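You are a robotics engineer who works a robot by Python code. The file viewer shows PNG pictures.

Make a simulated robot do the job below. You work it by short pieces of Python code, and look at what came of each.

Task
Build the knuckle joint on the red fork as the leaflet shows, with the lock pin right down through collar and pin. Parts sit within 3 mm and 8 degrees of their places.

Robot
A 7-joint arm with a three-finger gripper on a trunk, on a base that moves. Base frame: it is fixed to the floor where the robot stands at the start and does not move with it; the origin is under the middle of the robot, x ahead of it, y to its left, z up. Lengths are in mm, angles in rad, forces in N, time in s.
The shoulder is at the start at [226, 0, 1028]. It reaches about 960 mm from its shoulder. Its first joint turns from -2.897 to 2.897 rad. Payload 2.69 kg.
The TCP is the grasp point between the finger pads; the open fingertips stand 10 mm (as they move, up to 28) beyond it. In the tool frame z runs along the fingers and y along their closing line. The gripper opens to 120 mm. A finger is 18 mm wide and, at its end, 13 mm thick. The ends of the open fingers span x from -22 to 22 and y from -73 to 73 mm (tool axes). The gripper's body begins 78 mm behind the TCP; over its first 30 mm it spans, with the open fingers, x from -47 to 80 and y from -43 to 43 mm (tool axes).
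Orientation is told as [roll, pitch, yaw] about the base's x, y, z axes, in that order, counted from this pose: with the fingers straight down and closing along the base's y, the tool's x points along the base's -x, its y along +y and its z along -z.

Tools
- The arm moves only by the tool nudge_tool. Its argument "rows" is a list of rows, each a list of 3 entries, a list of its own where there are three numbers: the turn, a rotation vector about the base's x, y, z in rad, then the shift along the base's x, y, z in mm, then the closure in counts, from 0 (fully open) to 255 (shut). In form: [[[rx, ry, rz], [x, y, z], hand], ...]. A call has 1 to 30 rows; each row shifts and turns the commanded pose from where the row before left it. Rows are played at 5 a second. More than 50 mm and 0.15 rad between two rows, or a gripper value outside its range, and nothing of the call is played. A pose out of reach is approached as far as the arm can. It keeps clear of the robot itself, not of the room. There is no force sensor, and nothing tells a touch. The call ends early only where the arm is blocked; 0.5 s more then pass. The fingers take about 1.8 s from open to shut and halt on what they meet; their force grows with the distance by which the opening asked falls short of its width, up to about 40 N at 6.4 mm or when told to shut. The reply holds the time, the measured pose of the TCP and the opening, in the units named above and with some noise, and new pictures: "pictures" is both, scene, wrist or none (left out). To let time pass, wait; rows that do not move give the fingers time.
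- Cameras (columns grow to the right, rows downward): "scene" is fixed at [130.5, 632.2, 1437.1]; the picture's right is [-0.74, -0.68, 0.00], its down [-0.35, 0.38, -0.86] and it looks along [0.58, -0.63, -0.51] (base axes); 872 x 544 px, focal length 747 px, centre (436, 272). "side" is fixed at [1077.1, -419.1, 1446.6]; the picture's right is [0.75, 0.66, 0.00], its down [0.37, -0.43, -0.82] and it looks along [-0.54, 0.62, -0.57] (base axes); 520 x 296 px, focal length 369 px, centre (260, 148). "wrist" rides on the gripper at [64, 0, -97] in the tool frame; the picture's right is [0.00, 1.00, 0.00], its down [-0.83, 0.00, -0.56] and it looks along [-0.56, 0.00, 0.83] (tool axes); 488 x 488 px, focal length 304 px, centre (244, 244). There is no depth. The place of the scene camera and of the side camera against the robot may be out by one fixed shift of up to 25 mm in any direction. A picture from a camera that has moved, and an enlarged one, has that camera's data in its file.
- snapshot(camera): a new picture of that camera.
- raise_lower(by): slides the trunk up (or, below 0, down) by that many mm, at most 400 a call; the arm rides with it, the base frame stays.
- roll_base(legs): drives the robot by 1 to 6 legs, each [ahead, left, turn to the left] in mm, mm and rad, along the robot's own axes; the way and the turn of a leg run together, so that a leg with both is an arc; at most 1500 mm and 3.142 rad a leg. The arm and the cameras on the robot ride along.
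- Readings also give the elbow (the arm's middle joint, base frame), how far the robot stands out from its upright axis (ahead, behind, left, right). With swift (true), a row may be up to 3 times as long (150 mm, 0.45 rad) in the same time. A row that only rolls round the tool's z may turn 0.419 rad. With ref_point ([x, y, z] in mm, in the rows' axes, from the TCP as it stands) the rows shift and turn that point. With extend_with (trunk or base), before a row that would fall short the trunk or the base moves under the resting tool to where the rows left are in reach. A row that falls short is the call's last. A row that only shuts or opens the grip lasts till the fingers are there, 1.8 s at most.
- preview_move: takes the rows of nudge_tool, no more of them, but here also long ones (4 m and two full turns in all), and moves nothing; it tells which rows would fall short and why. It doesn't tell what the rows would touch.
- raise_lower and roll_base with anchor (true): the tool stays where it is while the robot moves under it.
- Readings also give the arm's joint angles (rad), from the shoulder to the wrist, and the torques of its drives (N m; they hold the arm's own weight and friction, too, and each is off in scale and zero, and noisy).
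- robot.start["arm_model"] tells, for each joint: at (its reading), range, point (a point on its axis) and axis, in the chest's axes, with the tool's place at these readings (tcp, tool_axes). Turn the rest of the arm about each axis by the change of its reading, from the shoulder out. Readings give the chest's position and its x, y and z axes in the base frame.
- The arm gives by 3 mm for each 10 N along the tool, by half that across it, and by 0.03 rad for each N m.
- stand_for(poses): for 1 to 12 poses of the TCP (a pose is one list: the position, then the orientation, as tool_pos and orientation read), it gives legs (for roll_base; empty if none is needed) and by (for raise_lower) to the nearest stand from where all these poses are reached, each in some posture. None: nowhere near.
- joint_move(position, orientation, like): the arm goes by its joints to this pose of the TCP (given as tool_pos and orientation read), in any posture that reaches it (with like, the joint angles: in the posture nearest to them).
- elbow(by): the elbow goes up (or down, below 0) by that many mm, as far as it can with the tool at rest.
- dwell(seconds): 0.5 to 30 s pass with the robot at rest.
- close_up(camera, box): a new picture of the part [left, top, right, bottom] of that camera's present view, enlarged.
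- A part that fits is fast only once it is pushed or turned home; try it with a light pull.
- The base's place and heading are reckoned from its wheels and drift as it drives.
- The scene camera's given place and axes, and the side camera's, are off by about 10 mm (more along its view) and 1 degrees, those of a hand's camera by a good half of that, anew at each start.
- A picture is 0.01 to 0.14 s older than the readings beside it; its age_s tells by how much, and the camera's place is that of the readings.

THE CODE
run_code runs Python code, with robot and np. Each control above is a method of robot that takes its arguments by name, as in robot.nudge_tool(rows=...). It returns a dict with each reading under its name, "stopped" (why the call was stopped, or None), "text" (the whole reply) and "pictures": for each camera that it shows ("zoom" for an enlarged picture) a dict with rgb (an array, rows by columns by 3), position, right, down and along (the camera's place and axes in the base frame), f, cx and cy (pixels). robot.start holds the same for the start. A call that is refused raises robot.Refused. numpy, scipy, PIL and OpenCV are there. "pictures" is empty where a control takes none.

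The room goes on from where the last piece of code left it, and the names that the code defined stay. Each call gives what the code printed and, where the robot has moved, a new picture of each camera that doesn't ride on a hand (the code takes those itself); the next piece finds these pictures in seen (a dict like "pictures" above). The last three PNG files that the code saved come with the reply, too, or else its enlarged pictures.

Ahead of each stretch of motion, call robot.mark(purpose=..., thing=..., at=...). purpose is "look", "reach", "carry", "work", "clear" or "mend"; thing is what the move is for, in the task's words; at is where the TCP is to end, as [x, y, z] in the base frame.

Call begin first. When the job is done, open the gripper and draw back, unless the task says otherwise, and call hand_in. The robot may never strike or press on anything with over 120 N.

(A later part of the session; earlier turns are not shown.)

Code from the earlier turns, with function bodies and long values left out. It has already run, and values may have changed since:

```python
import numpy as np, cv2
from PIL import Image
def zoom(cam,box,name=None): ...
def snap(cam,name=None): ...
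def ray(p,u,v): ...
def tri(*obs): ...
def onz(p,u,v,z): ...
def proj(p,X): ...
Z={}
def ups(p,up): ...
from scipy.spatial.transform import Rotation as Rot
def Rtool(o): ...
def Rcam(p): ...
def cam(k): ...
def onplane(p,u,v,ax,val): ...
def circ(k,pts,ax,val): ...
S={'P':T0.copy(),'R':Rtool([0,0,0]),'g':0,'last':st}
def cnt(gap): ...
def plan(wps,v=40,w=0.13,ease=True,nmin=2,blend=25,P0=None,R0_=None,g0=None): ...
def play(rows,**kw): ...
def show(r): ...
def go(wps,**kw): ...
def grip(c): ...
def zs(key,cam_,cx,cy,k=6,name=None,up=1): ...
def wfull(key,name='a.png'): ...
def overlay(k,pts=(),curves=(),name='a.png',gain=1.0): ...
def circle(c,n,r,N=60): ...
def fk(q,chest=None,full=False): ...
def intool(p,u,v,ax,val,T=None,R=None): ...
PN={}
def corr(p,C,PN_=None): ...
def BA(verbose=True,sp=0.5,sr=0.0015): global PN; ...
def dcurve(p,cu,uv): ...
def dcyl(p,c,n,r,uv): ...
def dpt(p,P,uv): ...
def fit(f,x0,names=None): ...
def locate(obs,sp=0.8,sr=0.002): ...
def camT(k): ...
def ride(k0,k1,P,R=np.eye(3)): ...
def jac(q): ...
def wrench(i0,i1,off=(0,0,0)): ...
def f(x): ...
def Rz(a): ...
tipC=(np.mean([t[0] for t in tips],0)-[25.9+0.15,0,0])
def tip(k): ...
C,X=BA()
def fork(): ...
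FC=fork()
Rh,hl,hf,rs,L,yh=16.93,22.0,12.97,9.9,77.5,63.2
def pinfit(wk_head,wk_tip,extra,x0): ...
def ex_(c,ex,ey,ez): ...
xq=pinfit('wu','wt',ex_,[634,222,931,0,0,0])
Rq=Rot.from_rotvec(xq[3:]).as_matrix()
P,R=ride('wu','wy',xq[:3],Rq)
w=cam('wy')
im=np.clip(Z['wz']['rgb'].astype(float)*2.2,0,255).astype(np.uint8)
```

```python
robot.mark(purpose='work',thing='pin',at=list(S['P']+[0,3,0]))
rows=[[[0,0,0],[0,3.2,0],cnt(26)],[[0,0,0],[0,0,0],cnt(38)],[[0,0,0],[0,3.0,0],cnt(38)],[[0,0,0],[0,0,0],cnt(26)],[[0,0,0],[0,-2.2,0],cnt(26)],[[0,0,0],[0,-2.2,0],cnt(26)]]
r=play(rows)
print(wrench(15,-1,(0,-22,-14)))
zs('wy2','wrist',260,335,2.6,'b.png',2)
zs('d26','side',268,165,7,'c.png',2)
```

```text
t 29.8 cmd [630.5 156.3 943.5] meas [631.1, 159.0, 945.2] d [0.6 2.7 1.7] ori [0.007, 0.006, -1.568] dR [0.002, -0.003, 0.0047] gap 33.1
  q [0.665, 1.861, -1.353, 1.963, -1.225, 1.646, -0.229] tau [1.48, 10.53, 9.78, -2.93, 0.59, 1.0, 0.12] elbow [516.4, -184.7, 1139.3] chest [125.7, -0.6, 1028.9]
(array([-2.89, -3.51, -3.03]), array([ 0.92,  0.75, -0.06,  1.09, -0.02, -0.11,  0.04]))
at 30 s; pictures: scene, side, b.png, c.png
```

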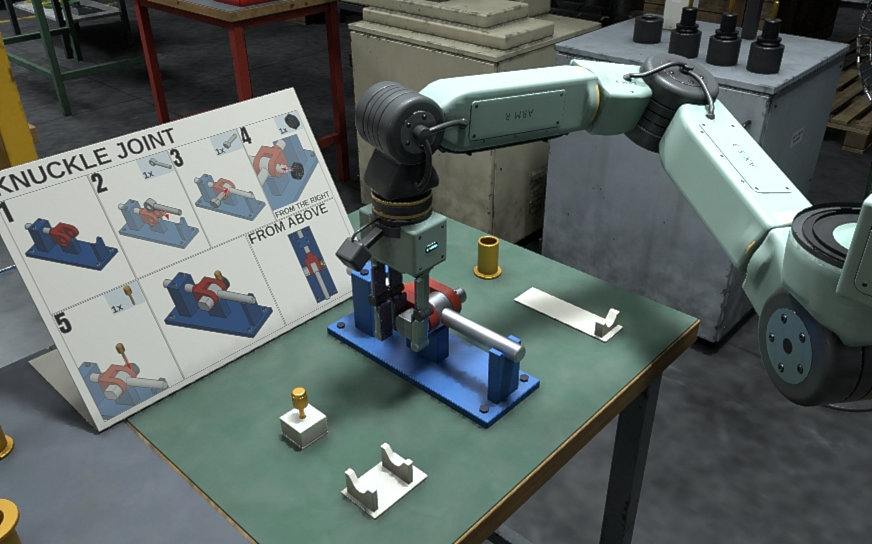

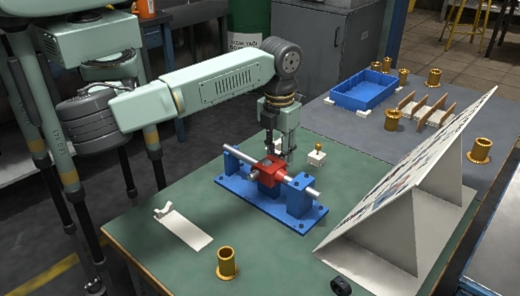

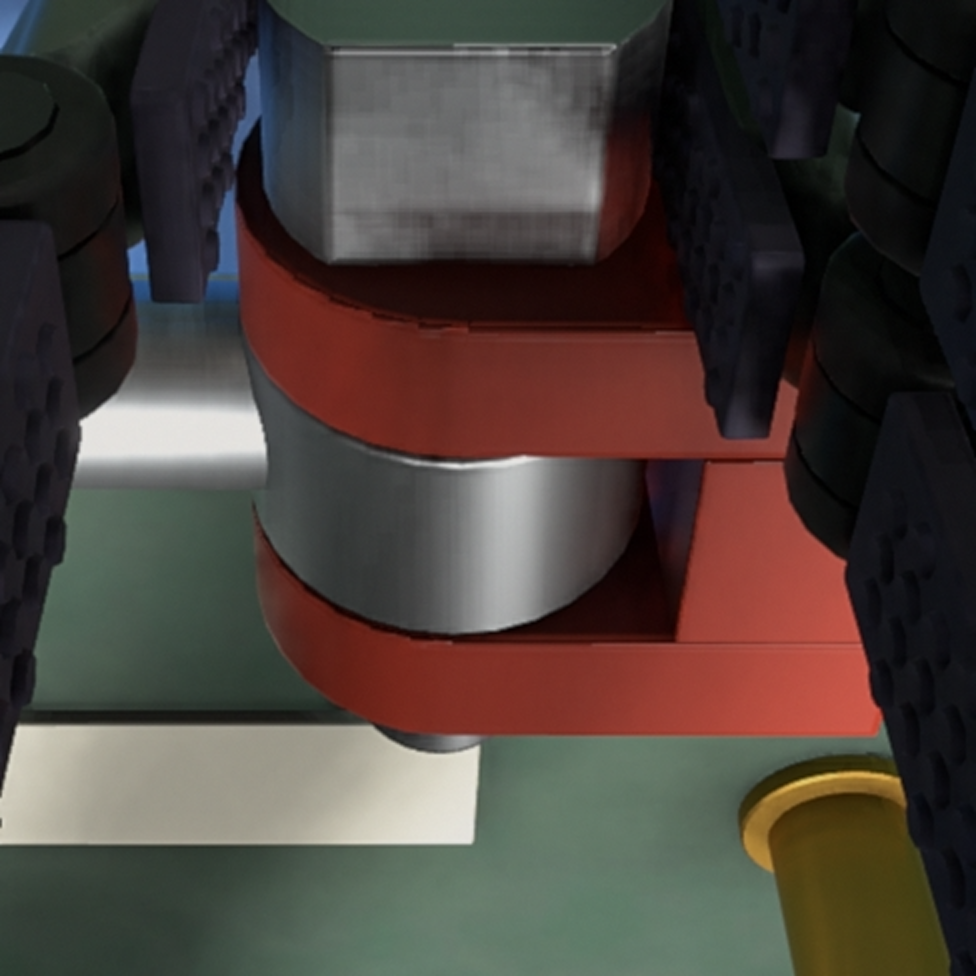

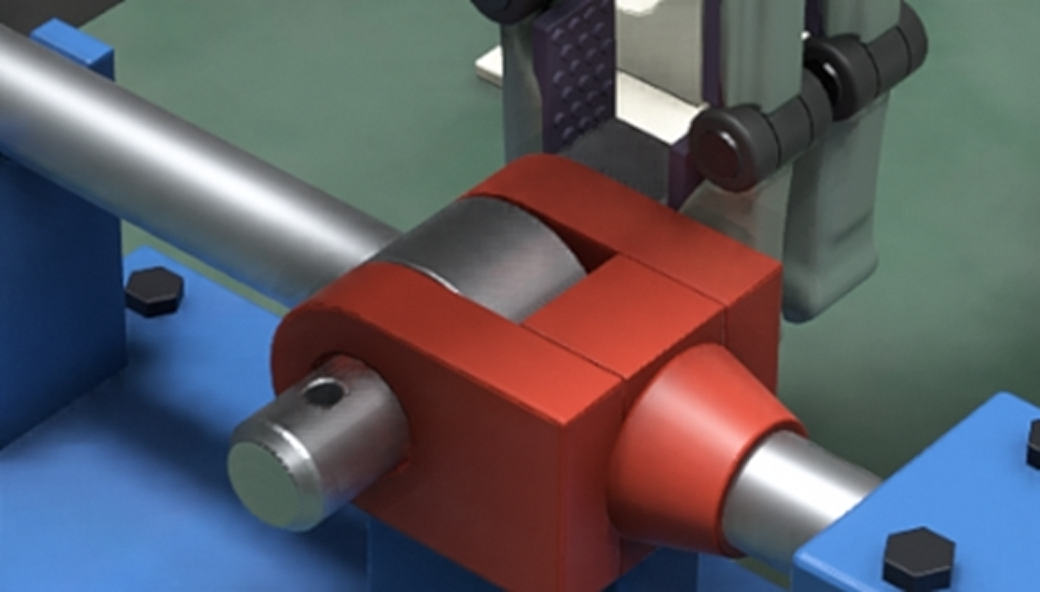

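```python
print('hole now',onz(cam('d26'),323,392,FC[2]+9.5))
zs('d27','side',341,284,12,'a.png',2)
im=np.clip(Z['d27']['rgb'].astype(float)*1.8,0,255).astype(np.uint8);Image.fromarray(im).save('a.png')
print(X['CH'],X['M1'],X['M2'])
print('leaflet',tri((cam('d5'),786,318),(cam('w2'),674,474)),onz(cam('w2'),466,859,852),onplane(cam('sf'),293,88,1,35))
```

```text
hole now [632.15  74.18 940.85]
[908.99  -1.99 882.1 ] [ 434.18 -202.18  850.4 ] [1030.25 -201.22  850.42]
leaflet (array([821.45,  34.73, 856.28]), [0.0, 0.0]) [1018.15   37.4   852.  ] [ 971.1    35.   1116.16]
at 30 s; pictures: a.png
```

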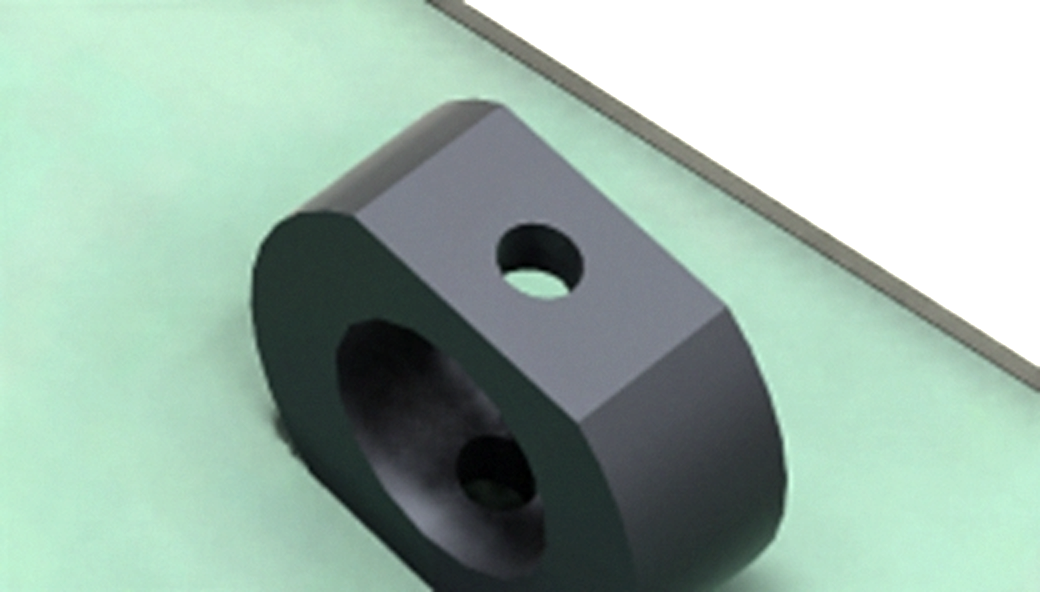

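```python
def f(x):
    c=np.array([x[0],x[1],850.4+x[4]]);R=Rz(x[2]);ex,ey,ez=R.T;Rc_,hf_,hw_,rb,rh_=x[3:8];a=np.sqrt(Rc_**2-hf_**2);d=cam('d27');w=cam('w2')
    return [dpt(d,c-a*ex-hw_*ey+hf_*ez,[356,217]),dpt(d,c-a*ex+hw_*ey+hf_*ez,[502,105]),dpt(d,c+a*ex+hw_*ey+hf_*ez,[727,306]),dpt(d,c+a*ex-hw_*ey+hf_*ez,[580,421]),
      dcurve(d,circle(c-hw_*ey,ey,Rc_),[(300,211),(262,245),(251,300),(262,365),(610,485),(633,570)]),
      dcurve(d,circle(c+hw_*ey,ey,Rc_),[(470,99),(760,375),(787,480),(775,540)]),
      dcurve(d,circle(c-hw_*ey,ey,rb),[(336,360),(350,326),(378,319),(440,346),(510,420),(545,520),(520,576),(440,545),(360,440)]),
      dcurve(d,circle(c+hf_*ez,ez,rh_),[(496,258),(535,223),(584,265),(548,299)]),
      .5*dpt(w,c+a*ex-hw_*ey+hf_*ez,[402,807]),.5*dpt(w,c+a*ex+hw_*ey+hf_*ez,[465,814]),.5*dpt(w,c-a*ex-hw_*ey+hf_*ez,[439,767])]
xc=fit(f,[909,-2,-0.21,19,15.5,8,10.7,3.3])
cC=np.array([xc[0],xc[1],850.4+xc[4]]);yawC=xc[2];RC,HF,HW,RB,RH=xc[3:8]
phi=0.245
def Rx(a): return Rot.from_rotvec([a,0,0]).as_matrix()
def Rcol(yaw): return Rz(yaw)@Rx(phi)@Rtool([0,0,np.pi/2])
Rc=Rcol(yawC);print(Rc)
# tool x = -s ; tip plane at tool z=28
s0,e0=5.3,4.5
def tcp_for(c,R,yaw): 
    outer=c-HW*Rz(yaw)[:,1]
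    return outer-R@np.array([-s0,0,28-e0])
Tc=tcp_for(cC,Rc,yawC);print(Tc)
def body_pts(P,R,gap=56):
    pts=[[x,y,z] for x in(-47,0,80) for y in(-45,45) for z in(-78,-108,-150)]+[[x,y*(gap/2+18),z] for x in(-23,23) for y in(-1,1) for z in (28,-22)]+[[x,y,z] for x in(-60,60) for y in(-60,60) for z in(-180,-235,-290)]
    return P+np.array(pts,float)@R.T
def leaf_clear(pts):
    # distance to the leaflet's wedge (y>35)
    a=np.array([821,850.]);b=np.array([972,1117.]);c=np.array([1020,850.]);out=[]
    for p in pts:
        q=p[[0,2]];ds=[]
        for u,v in((a,b),(b,c),(c,a)):
            t=np.clip((q-u)@(v-u)/((v-u)@(v-u)),0,1);ds.append(np.linalg.norm(q-u-t*(v-u)))
        inside=cv2.pointPolygonTest(np.array([a,b,c],np.float32),(float(q[0]),float(q[1])),False)>0
        out.append(np.hypot(0 if inside else min(ds),max(0,34-p[1])))
    return min(out)
def check(rows):
    P=S['P'].copy();R=S['R'].copy();o=[]
    for a,b,g in rows:
        P=P+b;R=Rot.from_rotvec(a).as_matrix()@R;pts=body_pts(P,R);o.append((np.round(P).astype(int).tolist(),round(leaf_clear(pts))))
    print(o)
Ppre=Tc-Rc[:,2]*36
P0=S['P'].copy()
def Ryaw(y,t): return Rz(y-np.pi/2)@Rx(t)@Rtool([0,0,np.pi/2])
yend=yawC+np.pi/2-2*np.pi
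rows1=[[[0,0,0],[0,2.0,0],cnt(26)],[[0,0,0],[0,0,0],cnt(52)]]
rows2=plan([(P0+[0,8,55],None,None),([690,95,1015],Ryaw(-np.pi/2-1.1,0),None),([790,0,1010],Ryaw(-np.pi/2-2.3,0.08),cnt(56)),([885,-35,965],Ryaw(yend+0.25,0.2),None),(Ppre,Rc,None)],v=36,w=0.145,blend=18,P0=P0+[0,2,0],g0=cnt(52))
print(len(rows2));check(rows1+rows2)
print(robot.preview_move(rows=(rows1+rows2)[:30])['text'])
```

```text
fit [909.095, -1.84, -0.198, 19.079, 15.674, 7.917, 10.349, 3.215]
 res [[-0.0, -0.2], [0.1, -0.0], [-0.1, -0.1], [-0.2, -0.0], [-0.1, 0.1, -0.0, -0.0, 0.1, 0.3], [-0.1, 0.1, -0.1, -0.1], [-0.1, -0.1, 0.0, -0.1, -0.3, 0.1, 0.1, 0.1, 0.2], [0.0, -0.0, -0.0, 0.1], [-0.2, 0.1], [-0.2, 0.0], [0.1, -0.4]]
[[-0.19 -0.98  0.05]
 [-0.95  0.2   0.24]
 [-0.24  0.   -0.97]]
[905.41 -20.23 887.59]
27
[([630, 158, 943], 159), ([630, 158, 943], 159), ([630, 159, 954], 163), ([630, 162, 979], 175), ([634, 160, 999], 181), ([642, 151, 1002], 174), ([649, 142, 1004], 167), ([657, 133, 1006], 161), ([665, 124, 1008], 156), ([673, 115, 1010], 152), ([680, 106, 1012], 148), ([688, 97, 1014], 146), ([699, 86, 1015], 140), ([711, 75, 1014], 135), ([723, 64, 1013], 129), ([735, 52, 1013], 118), ([747, 41, 1012], 102), ([759, 30, 1012], 88), ([770, 19, 1011], 74), ([782, 7, 1010], 60), ([796, -2, 1007], 47), ([813, -9, 999], 38), ([830, -15, 991], 26), ([847, -21, 983], 14), ([864, -27, 975], 24), ([881, -33, 966], 34), ([893, -32, 946], 37), ([901, -30, 930], 28), ([904, -29, 923], 25)]
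every row is in reach
at 30 s; pictures: scene, side
```

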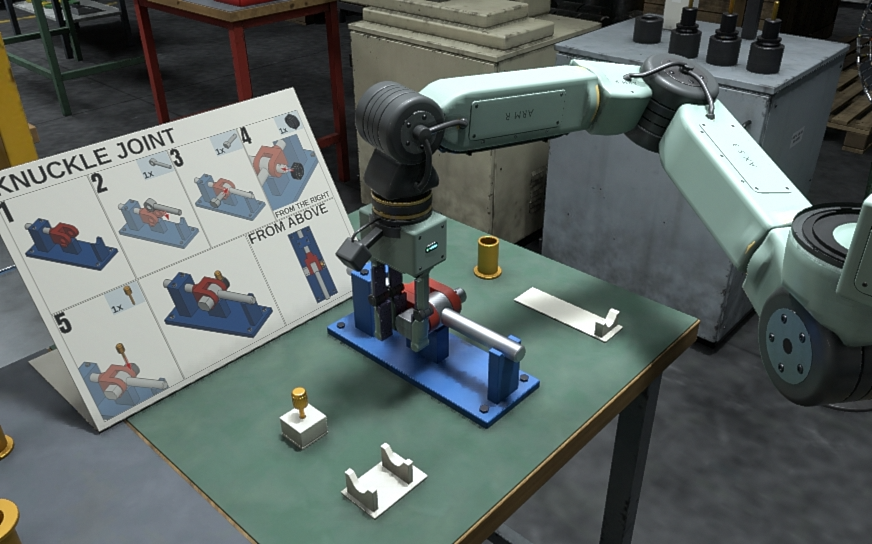

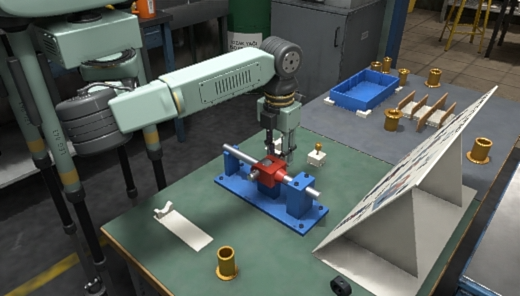

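```python
rows1=[[[0,0,0],[0,1.0,0],cnt(26)],[[0,0,0],[0,0,0],cnt(52)]]
rows2=plan([(P0+[0,7,18],None,None),(P0+[0,9,52],None,None),([690,85,1012],Ryaw(-np.pi/2-1.1,0),None),([785,-20,1008],Ryaw(-np.pi/2-2.3,0.1),cnt(56)),([880,-48,968],Ryaw(yend+0.25,0.22),None),(Ppre,Rc,None)],v=36,w=0.145,blend=14,P0=P0+[0,1,0],g0=cnt(52))
print(len(rows2));check(rows1+rows2)
robot.mark(purpose='clear',thing='pin',at=list(P0+[0,9,52]))
play(rows1)
robot.mark(purpose='reach',thing='collar',at=list(Tc))
r=play(rows2);print(r['text'])
wfull('xa','a.png')
zs('xb','wrist',255,250,3,'b.png',2)
zs('s27','scene',440,310,6,'c.png')
```

```text
27
[([630, 157, 943], 159), ([630, 157, 943], 159), ([630, 160, 954], 163), ([630, 164, 978], 175), ([634, 160, 997], 179), ([642, 150, 999], 172), ([650, 139, 1001], 165), ([658, 129, 1003], 159), ([665, 118, 1005], 154), ([673, 108, 1007], 150), ([681, 97, 1009], 147), ([689, 87, 1012], 144), ([699, 75, 1012], 139), ([710, 63, 1011], 135), ([722, 50, 1011], 130), ([733, 38, 1010], 117), ([744, 25, 1010], 102), ([755, 13, 1009], 89), ([767, 0, 1009], 76), ([778, -12, 1008], 66), ([791, -22, 1005], 60), ([808, -27, 998], 55), ([825, -32, 991], 36), ([842, -37, 984], 30), ([859, -42, 977], 38), ([876, -47, 969], 49), ([890, -40, 948], 45), ([900, -32, 930], 30), ([904, -29, 923], 25)]
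t 30.7 cmd [630.5 157.3 943.5] meas [628.8, 158.4, 945.2] d [-1.7  1.1  1.7] ori [0.004, 0.006, -1.573] dR [0.002, -0.0, -0.0002] gap 52.1
  q [0.667, 1.861, -1.353, 1.97, -1.222, 1.642, -0.22] tau [2.7, 10.59, 9.68, -7.04, -1.32, 0.64, -0.05] elbow [516.8, -184.3, 1142.3] chest [124.7, 0.4, 1029.2]
t 36.6 cmd [903.69 -28.79 922.51] meas [905.3, -27.8, 925.2] d [1.61 0.99 2.69] ori [-0.001, -0.243, 1.373] dR [-0.0022, -0.0005, -0.0001] gap 55.6
  q [0.548, 1.864, -1.77, 0.848, -1.005, 1.506, 2.047] tau [0.71, 16.91, 8.45, -4.33, 0.32, -0.16, -0.1] elbow [538.3, -150.3, 1123.7] chest [125.5, -0.2, 1026.0]
time_s: 36.6
tool_pos: [905.3, -27.8, 925.2]
orientation: [-0.001, -0.243, 1.373]
finger_gap: 55.6
joint angles: [0.548, 1.864, -1.77, 0.848, -1.005, 1.506, 2.047]
joint torques: [0.71, 16.91, 8.45, -4.33, 0.32, -0.16, -0.1]
elbow: [538.3, -150.3, 1123.7]
joints allow a turn about the tool's z of: [1.047, -5.061]
trunk travel left (down, up): [-605.0, 9.0]
robot x, y, heading: [-0.7, 1.9, -0.001]
stands out: [953.0, 306.0, 306.0, 306.0]
chest position: [125.5, -0.2, 1026.0]
chest axes: [[1.0, 0.0, 0.0001], [0.0, 1.0, -0.0001], [-0.0001, 0.0001, 1.0]]
at 37 s; pictures: scene, side, a.png, b.png, c.png
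```

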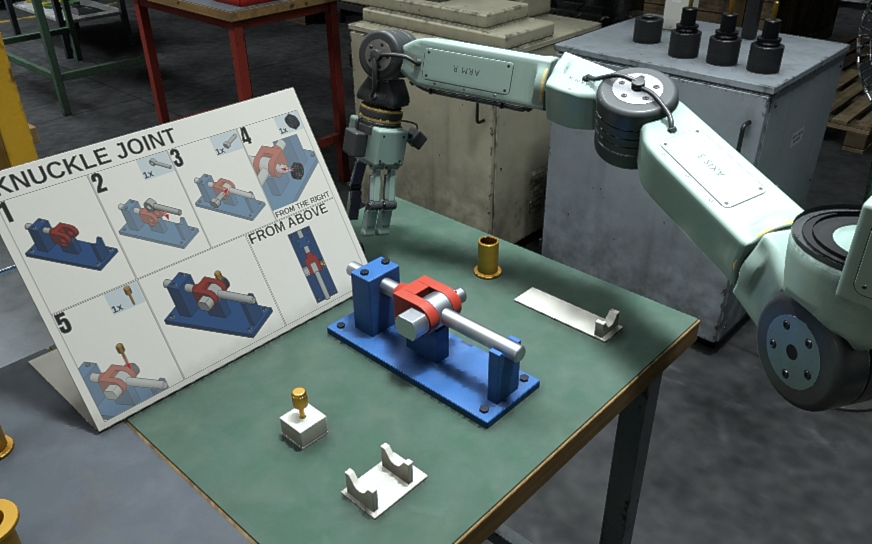

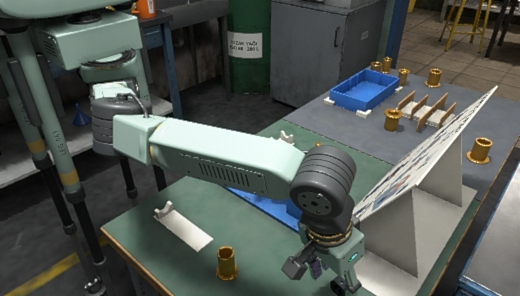

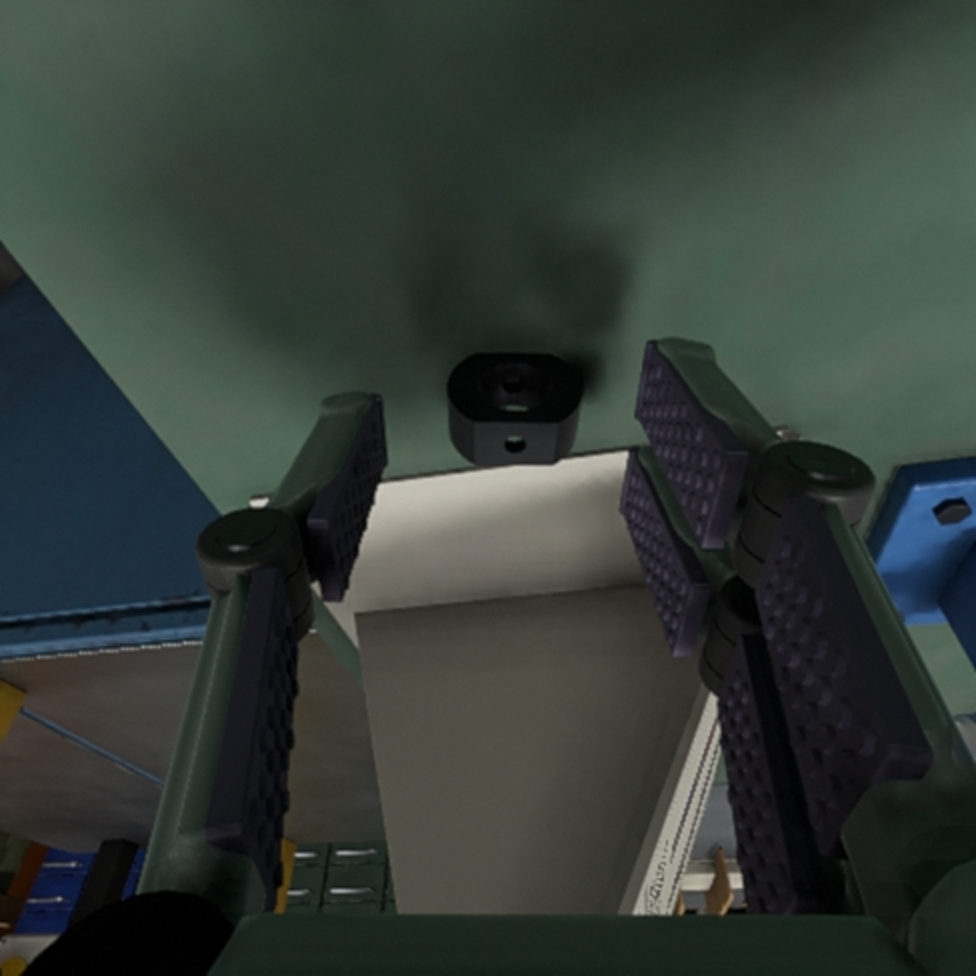

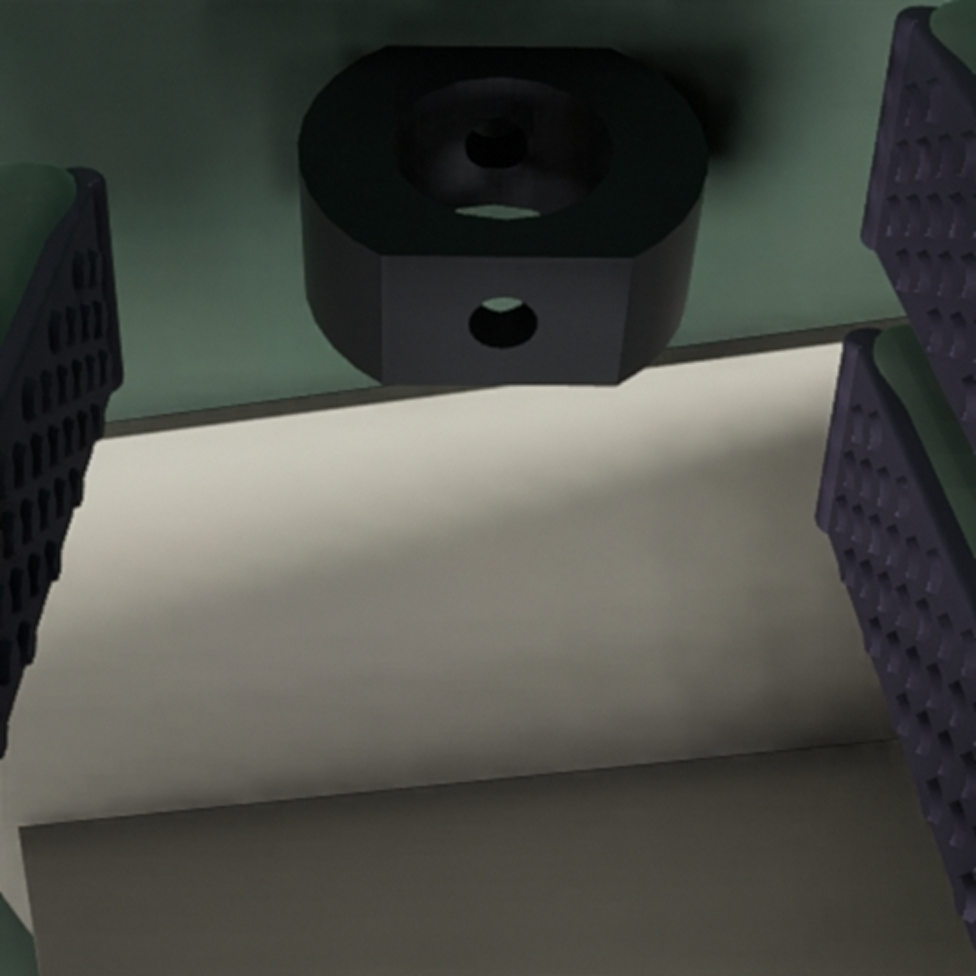

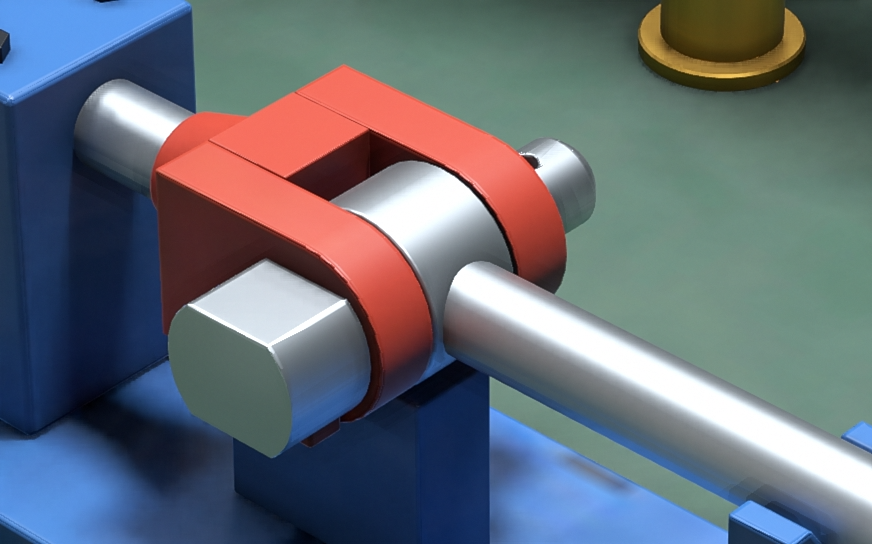

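```python
def f(x):
    c=np.array([FC[0],x[0],FC[2]+x[2]]);R=Rot.from_rotvec([0,x[1],0]).as_matrix();ex,ey,ez=R.T;a=np.sqrt(Rh**2-hf**2);s=cam('s27')
    return [dpt(s,c+hl*ey+a*ex+hf*ez,[188,304]),dpt(s,c+hl*ey-a*ex+hf*ez,[269,349]),dpt(s,c-a*ex+hf*ez+.5*ey,[346,298]),dpt(s,c+a*ex+hf*ez+.5*ey,[266,258]),dpt(s,c+hl*ey-a*ex-hf*ez,[274,458]),dpt(s,c-yh*ey+rs*ez*.98,[530,160])]
xpin=fit(f,[137.4,0,0])
def colpts(c,R):
    ex,ey,ez=R.T;a=np.sqrt(RC**2-HF**2)
    return dict(tl=c+a*ex-HW*ey+HF*ez,tr=c-a*ex-HW*ey+HF*ez,fl=c+a*ex+HW*ey+HF*ez,fr=c-a*ex+HW*ey+HF*ez,bl=c+a*ex-HW*ey-HF*ez,br=c-a*ex-HW*ey-HF*ez,h=c+HF*ez)
cp=colpts(cC,Rz(yawC))
locate([('xb',cp['tl'],381,255),('xb',cp['tr'],633,257),('xb',cp['fl'],383,384),('xb',cp['fr'],619,385),('xb',cp['bl'],387,45),('xb',cp['br'],611,48),('xb',cp['h'],503,323),('xa','B4',951,511)],sp=1.5)
def rel(k,c,R):
    Pt,Rt=tip(k);o=Rt.T@(c-HW*R[:,1]-Pt);return Pt,Rt,o
Pt,Rt,o=rel('xb',cC,Rz(yawC));print(Pt,o,np.round(Rot.from_matrix(Rt@Rc.T).as_rotvec(),4).tolist())
# true tool axes from the pads
w=cam('xb');print([Rt.T@(intool(w,u,v,0,x,Pt,Rt)@Rt.T) for u,v,x in [(102,172,8.9),(123,385,-8.9),(897,12,21.7),(862,240,4),(845,333,-4),(816,522,-21.7)]])
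```

```text
fit [137.054, 0.011, -0.398]
 res [[0.1, -0.0], [0.0, -0.5], [0.2, 0.2], [0.1, 0.0], [-0.1, -0.2], [-1.2, 0.4]]
locate [ 0.81 -0.13 -2.08] [-0.0009, 0.0018, 0.0042] [0.3, 0.1, -0.2, 0.0, 0.2, -0.2, -0.3, -0.2, 0.1, 0.1, -0.5, -0.1, 0.1, -0.1, 0.1, 0.3]
[907.87 -23.62 899.74] [-5.38  2.99 35.95] [-0.007, 0.0055, -0.0034]
[array([  8.9 , -27.99,  -0.49]), array([ -8.9 , -27.8 ,  -1.29]), array([21.7 , 27.94, -0.7 ]), array([ 4.  , 28.15, -0.56]), array([-4.  , 28.01, -0.61]), array([-21.7 ,  28.03,  -1.1 ])]
at 37 s; pictures: none, as the robot has not moved
```

```python
d=Rt@np.array([0,3.0,37.5])
r=go([(S['P']+d*[1,1,1],Rot.from_rotvec([0,-0.002,0.003]).as_matrix()@S['R'],cnt(50))],v=13)
zs('xc','wrist',255,255,3,'b.png',2)
im=np.clip(Z['xc']['rgb'].astype(float)*1.7,0,255).astype(np.uint8);Image.fromarray(im).save('b.png')
```

```text
t 37.8 cmd [902.37 -19.53 886.08] meas [904.4, -20.3, 887.8] d [ 2.03 -0.77  1.72] ori [-0.001, -0.243, 1.373] dR [-0.0022, 0.0015, -0.0031] gap 50.2
  q [0.564, 1.826, -1.789, 0.918, -1.028, 1.435, 2.077] tau [0.53, 16.66, 8.88, -4.04, 0.35, -0.15, -0.02] elbow [541.7, -155.1, 1111.8] chest [125.6, -0.2, 1025.9]
at 38 s; pictures: scene, side, b.png
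```

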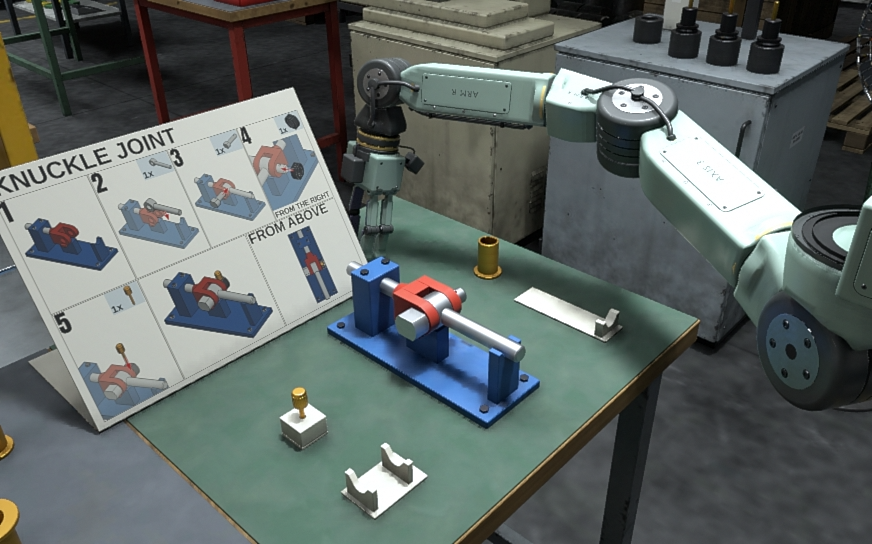

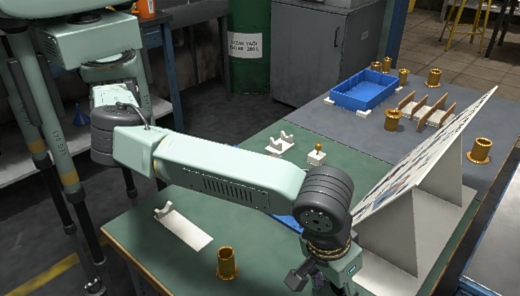

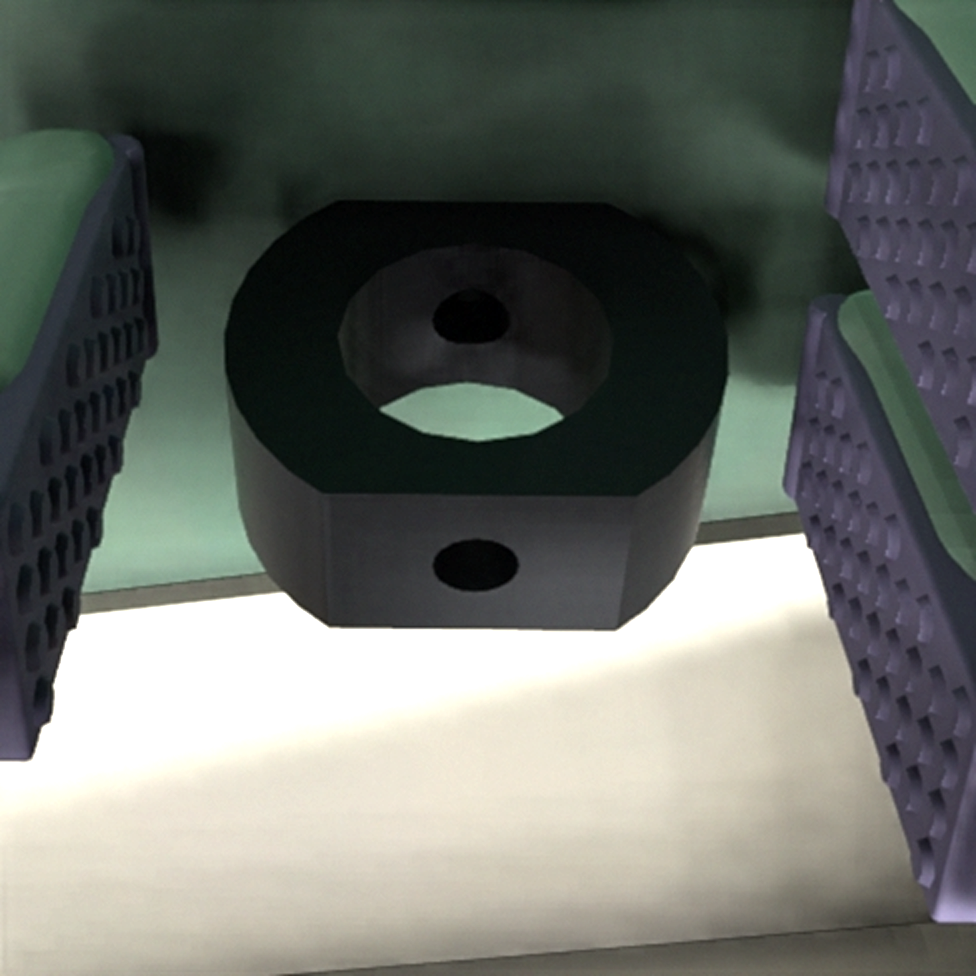

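```python
def colres(w,c,R,dims,o):
    RC_,HF_,HW_=dims;ex,ey,ez=R.T;a=np.sqrt(RC_**2-HF_**2)
    P=dict(tl=c+a*ex-HW_*ey+HF_*ez,tr=c-a*ex-HW_*ey+HF_*ez,fl=c+a*ex+HW_*ey+HF_*ez,fr=c-a*ex+HW_*ey+HF_*ez,bl=c+a*ex-HW_*ey-HF_*ez,br=c-a*ex-HW_*ey-HF_*ez,h=c+HF_*ez)
    return [dpt(w,P[n],o[n]) for n in o if n in P]+([dcurve(w,circle(c-HW_*ey,ey,RC_),o['rim'])] if 'rim' in o else [])
ob=dict(tl=(381,255),tr=(633,257),fl=(383,384),fr=(619,385),bl=(387,45),br=(611,48),h=(503,323),rim=[(299,150),(708,155)])
oc=dict(tl=(326,492),tr=(638,496),fl=(331,627),fr=(619,630),bl=(338,199),br=(612,203),h=(476,565),rim=[(224,348),(728,355),(245,280),(708,282)])
od=dict(tr=(356,217),fr=(502,105),fl=(727,306),tl=(580,421),h=(540,261))
pb,pc=Z['xb']['pose'],Z['xc']['pose']
def f(x):
    dims=x[3:6];c=np.array([x[0],x[1],850.4+x[4]]);R=Rz(x[2]);pn={pb:x[6:12],pc:x[12:18]}
    return colres(corr(Z['xb'],C,pn),c,R,dims,ob)+colres(corr(Z['xc'],C,pn),c,R,dims,oc)+colres(cam('d27'),c,R,dims,od)+[dpt(corr(Z['xa'],C,pn),X['B4'],[951,511])*.5,x[6:9]/1*.2,x[9:12]/.002*.2,x[12:15]/1*.2,x[15:18]/.002*.2]
x=fit(f,np.r_[909,-2,-.198,RC,HF,HW,np.zeros(12)])
RC,HF,HW=x[3:6];cC=np.array([x[0],x[1],850.4+x[4]]);yawC=x[2];PN[pb]=x[6:12];PN[pc]=x[12:18]
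Rt_fix=Rot.from_rotvec([-0.0075,0,0]).as_matrix()@Rtool([0,0,-np.pi/2])
def tip(k): return ride('wn',k,tipC,Rt_fix)
Pt,Rt,o=rel('xc',cC,Rz(yawC));print(Pt,o,np.round(Rot.from_matrix(Rt@Rcol(yawC).T).as_rotvec(),4).tolist())
w=cam('xc');print([intool(w,u,v,1,y,Pt,Rt) for u,v,y in [(137,139,-25.1),(158,352,-25.1),(826,212,25.1),(812,299,25.1),(783,494,25.1)]])
```

```text
fit [909.099, -1.758, -0.196, 19.108, 15.603, 7.971, 0.762, -0.186, -1.659, -0.001, 0.002, 0.002, 1.003, -0.58, -0.37, 0.0, 0.0, -0.0]
 res [[0.1, 0.1], [0.0, 0.0], [0.1, -0.1], [-0.1, -0.1], [-0.0, 0.1], [-0.2, -0.1], [0.1, -0.1], [0.0, -0.1], [-0.2, 0.1], [0.0, -0.0], [-0.1, 0.0], [-0.0, -0.0], [0.1, 0.1], [-0.2, -0.1], [0.1, -0.0], [-0.1, 0.2, 0.1, -0.1], [-0.1, -0.2], [0.0, -0.1], [0.1, 0.0], [-0.0, 0.1], [0.0, -0.0], [0.2, 0.4], [0.2, -0.0, -0.3], [-0.1, 0.2, 0.2], [0.2, -0.1, -0.1], [0.0, 0.0, -0.0]]
[906.41 -13.74 861.01] [-5.38 -0.31 -3.81] [-0.0021, -0.0018, -0.0017]
[array([ 10.09, -25.1 ,  -2.53]), array([ -8.78, -25.1 ,  -0.95]), array([ 4.59, 25.1 , -2.14]), array([-2.95, 25.1 , -1.85]), array([-21.23,  25.1 ,  -1.91])]
at 38 s; pictures: none, as the robot has not moved
```

```python
d=Rt@np.array([-0.1,-0.3,1.3])
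r=play([[[0,0,0],[float(v) for v in d],cnt(45)],[[0,0,0],[0,0,0],cnt(30.5)]])
def bright(k,name,g=1.7): Image.fromarray(np.clip(Z[k]['rgb'].astype(float)*g,0,255).astype(np.uint8)).save(name)
zs('xd','wrist',255,255,3,None,2);bright('xd','b.png')
```

```text
t 39.1 cmd [902.75 -19.19 884.84] meas [904.7, -18.1, 886.5] d [1.95 1.09 1.66] ori [-0.001, -0.243, 1.373] dR [-0.0022, 0.0015, -0.0031] gap 37.4
  q [0.56, 1.822, -1.789, 0.915, -1.028, 1.435, 2.077] tau [0.02, 16.52, 8.87, -4.33, 0.36, -0.12, -0.07] elbow [543.3, -158.0, 1110.9] chest [125.6, -0.2, 1025.9]
at 39 s; pictures: scene, side, b.png
```

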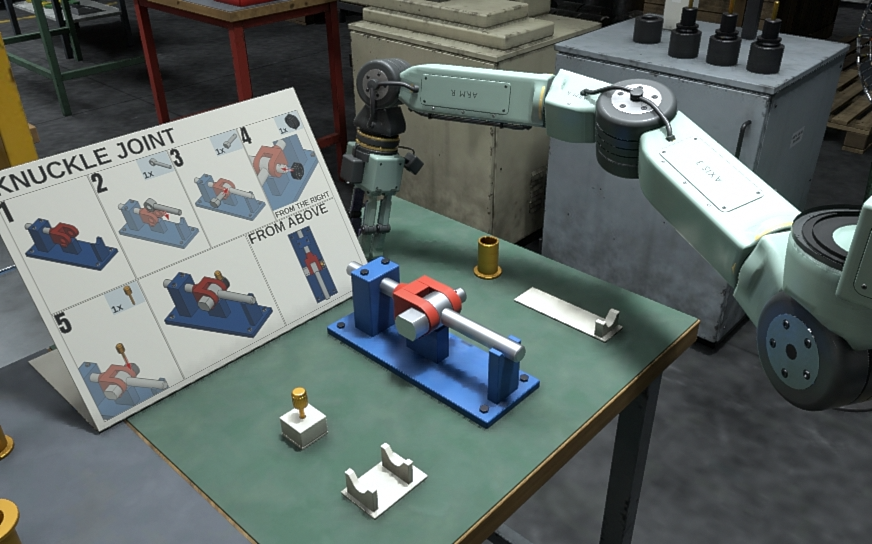

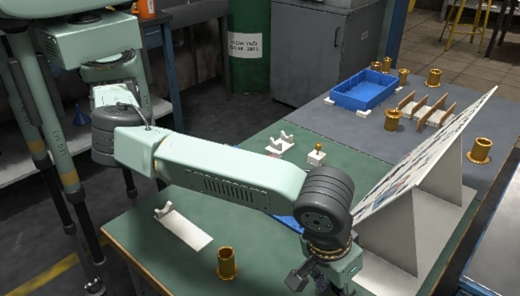

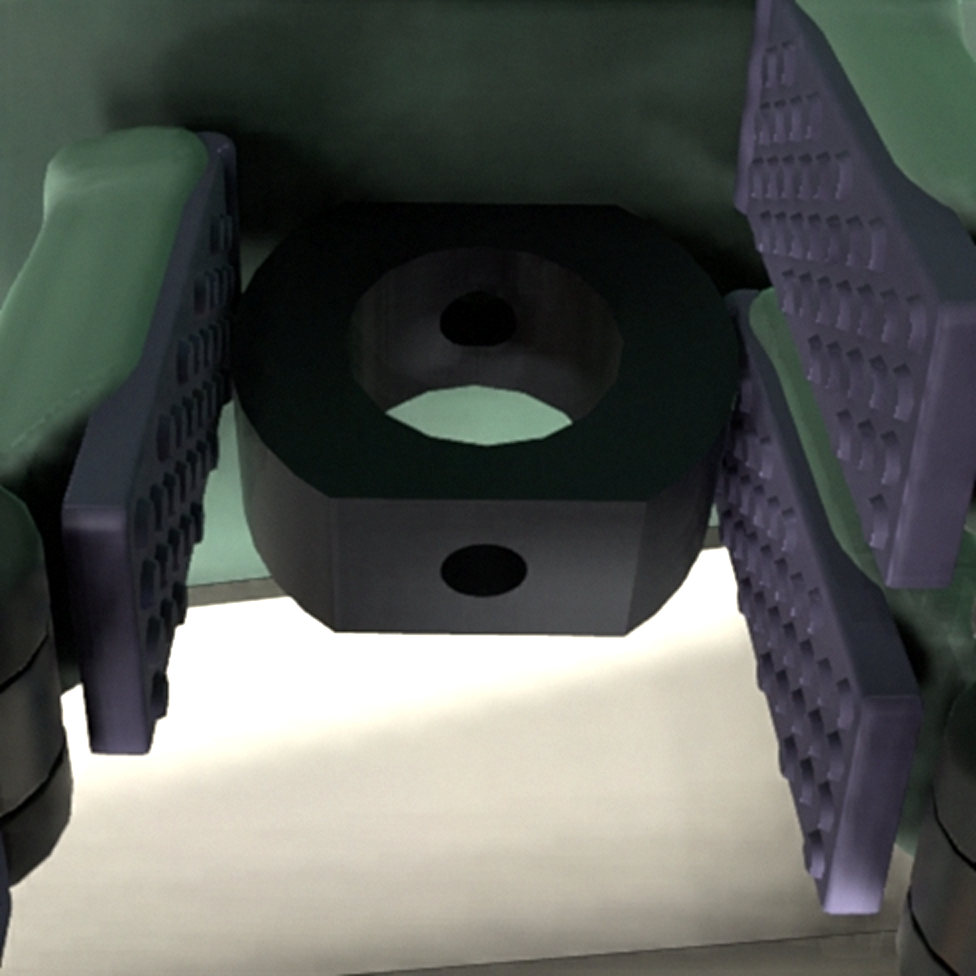

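```python
Pg=S['P'].copy();Rg=S['R'].copy()
Rput=Rz(-yawC)@Rg
off=Rz(-yawC)@(Pg-cC)
Pput=np.array([FC[0],74.2,FC[2]])+off;print(Pput)
robot.mark(purpose='carry',thing='collar',at=list(Pput))
r=go([(Pg+[-2,-5,18],None,None)],v=10)
zs('xe','wrist',255,255,3,None,2);bright('xe','b.png')
```

```text
[629.36  55.87 950.18]
t 40.2 cmd [900.75 -24.19 902.84] meas [900.9, -24.6, 903.3] d [ 0.15 -0.41  0.46] ori [-0.001, -0.241, 1.373] dR [-0.0042, 0.0019, -0.0031] gap 37.4
  q [0.572, 1.847, -1.778, 0.916, -1.018, 1.459, 2.075] tau [0.21, 16.73, 9.24, -4.62, 0.47, -0.12, -0.02] elbow [537.5, -162.5, 1120.2] chest [125.7, -0.2, 1025.9]
at 40 s; pictures: scene, side, b.png
```

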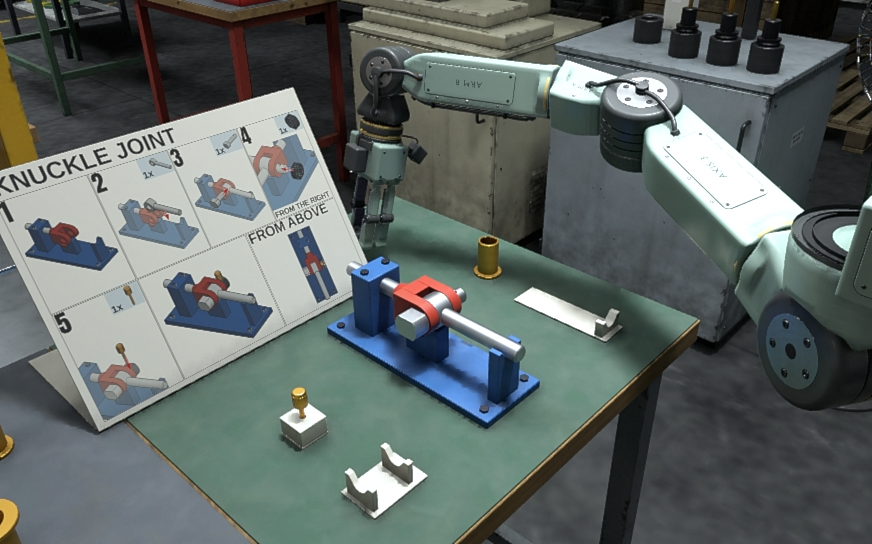

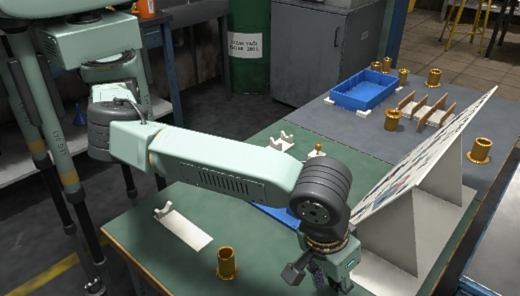

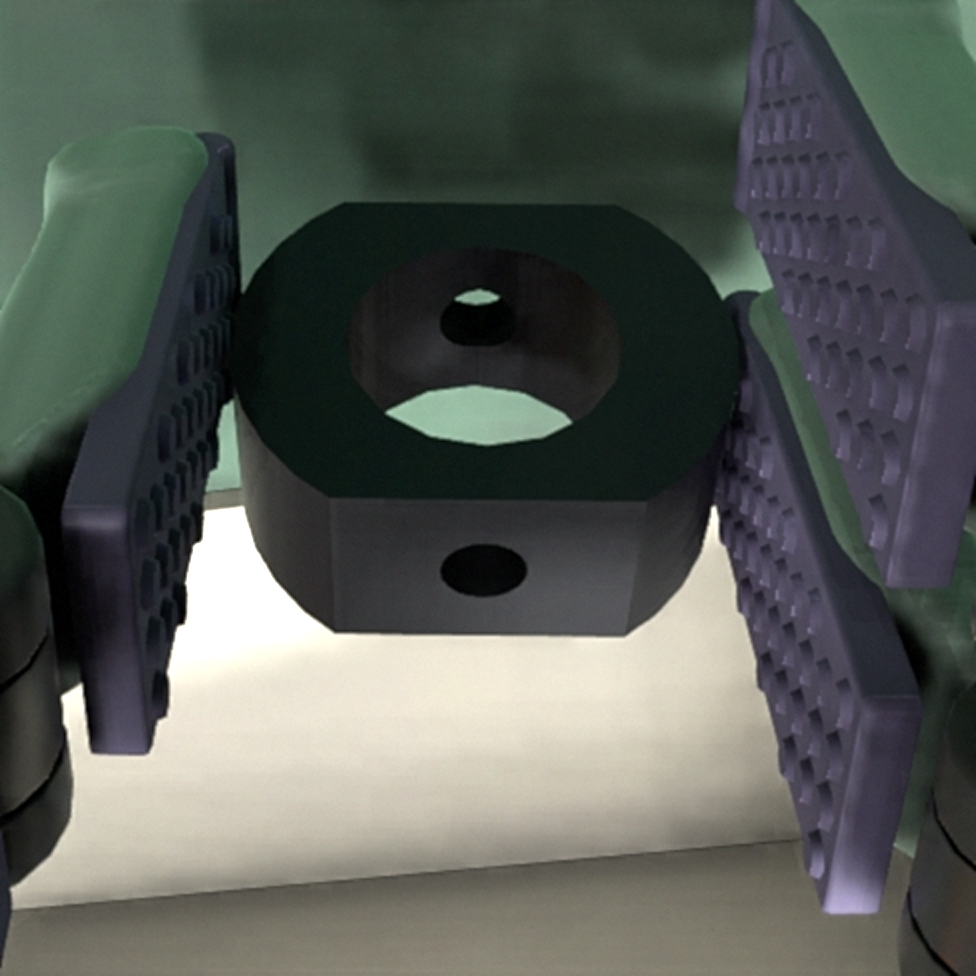

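```python
rows=plan([([870,-32,940],None,None),([770,-22,953],Rz(-yawC*0.5)@Rg,None),([660,8,951],Rput,None),(Pput+[0,-28,0],None,None)],v=36,blend=18)
check(rows);print(robot.preview_move(rows=rows)['text'])
r=play(rows)
wfull('xf','a.png')
zs('xg','wrist',255,300,2.4,None,2);bright('xg','b.png',1.4)
zs('s28','scene',470,285,6,'c.png')
```

```text
[([894, -26, 910], 22), ([880, -29, 928], 28), ([852, -30, 942], 44), ([819, -27, 947], 39), ([786, -24, 951], 43), ([754, -18, 953], 62), ([721, -9, 952], 86), ([689, 0, 952], 114), ([658, 11, 951], 141), ([638, 22, 950], 155), ([629, 28, 950], 162)]
every row is in reach
t 42.8 cmd [629.36  27.87 950.18] meas [632.0, 24.9, 952.3] d [ 2.64 -2.97  2.12] ori [0.001, -0.243, 1.567] dR [-0.0024, 0.003, -0.0044] gap 37.4
  q [1.171, 1.899, -1.337, 2.047, -1.025, 1.426, 2.492] tau [-0.33, 9.31, 10.75, -5.97, 0.36, -0.17, -0.1] elbow [385.6, -298.8, 1149.3] chest [125.5, -0.1, 1025.9]
at 43 s; pictures: scene, side, a.png, b.png, c.png
```

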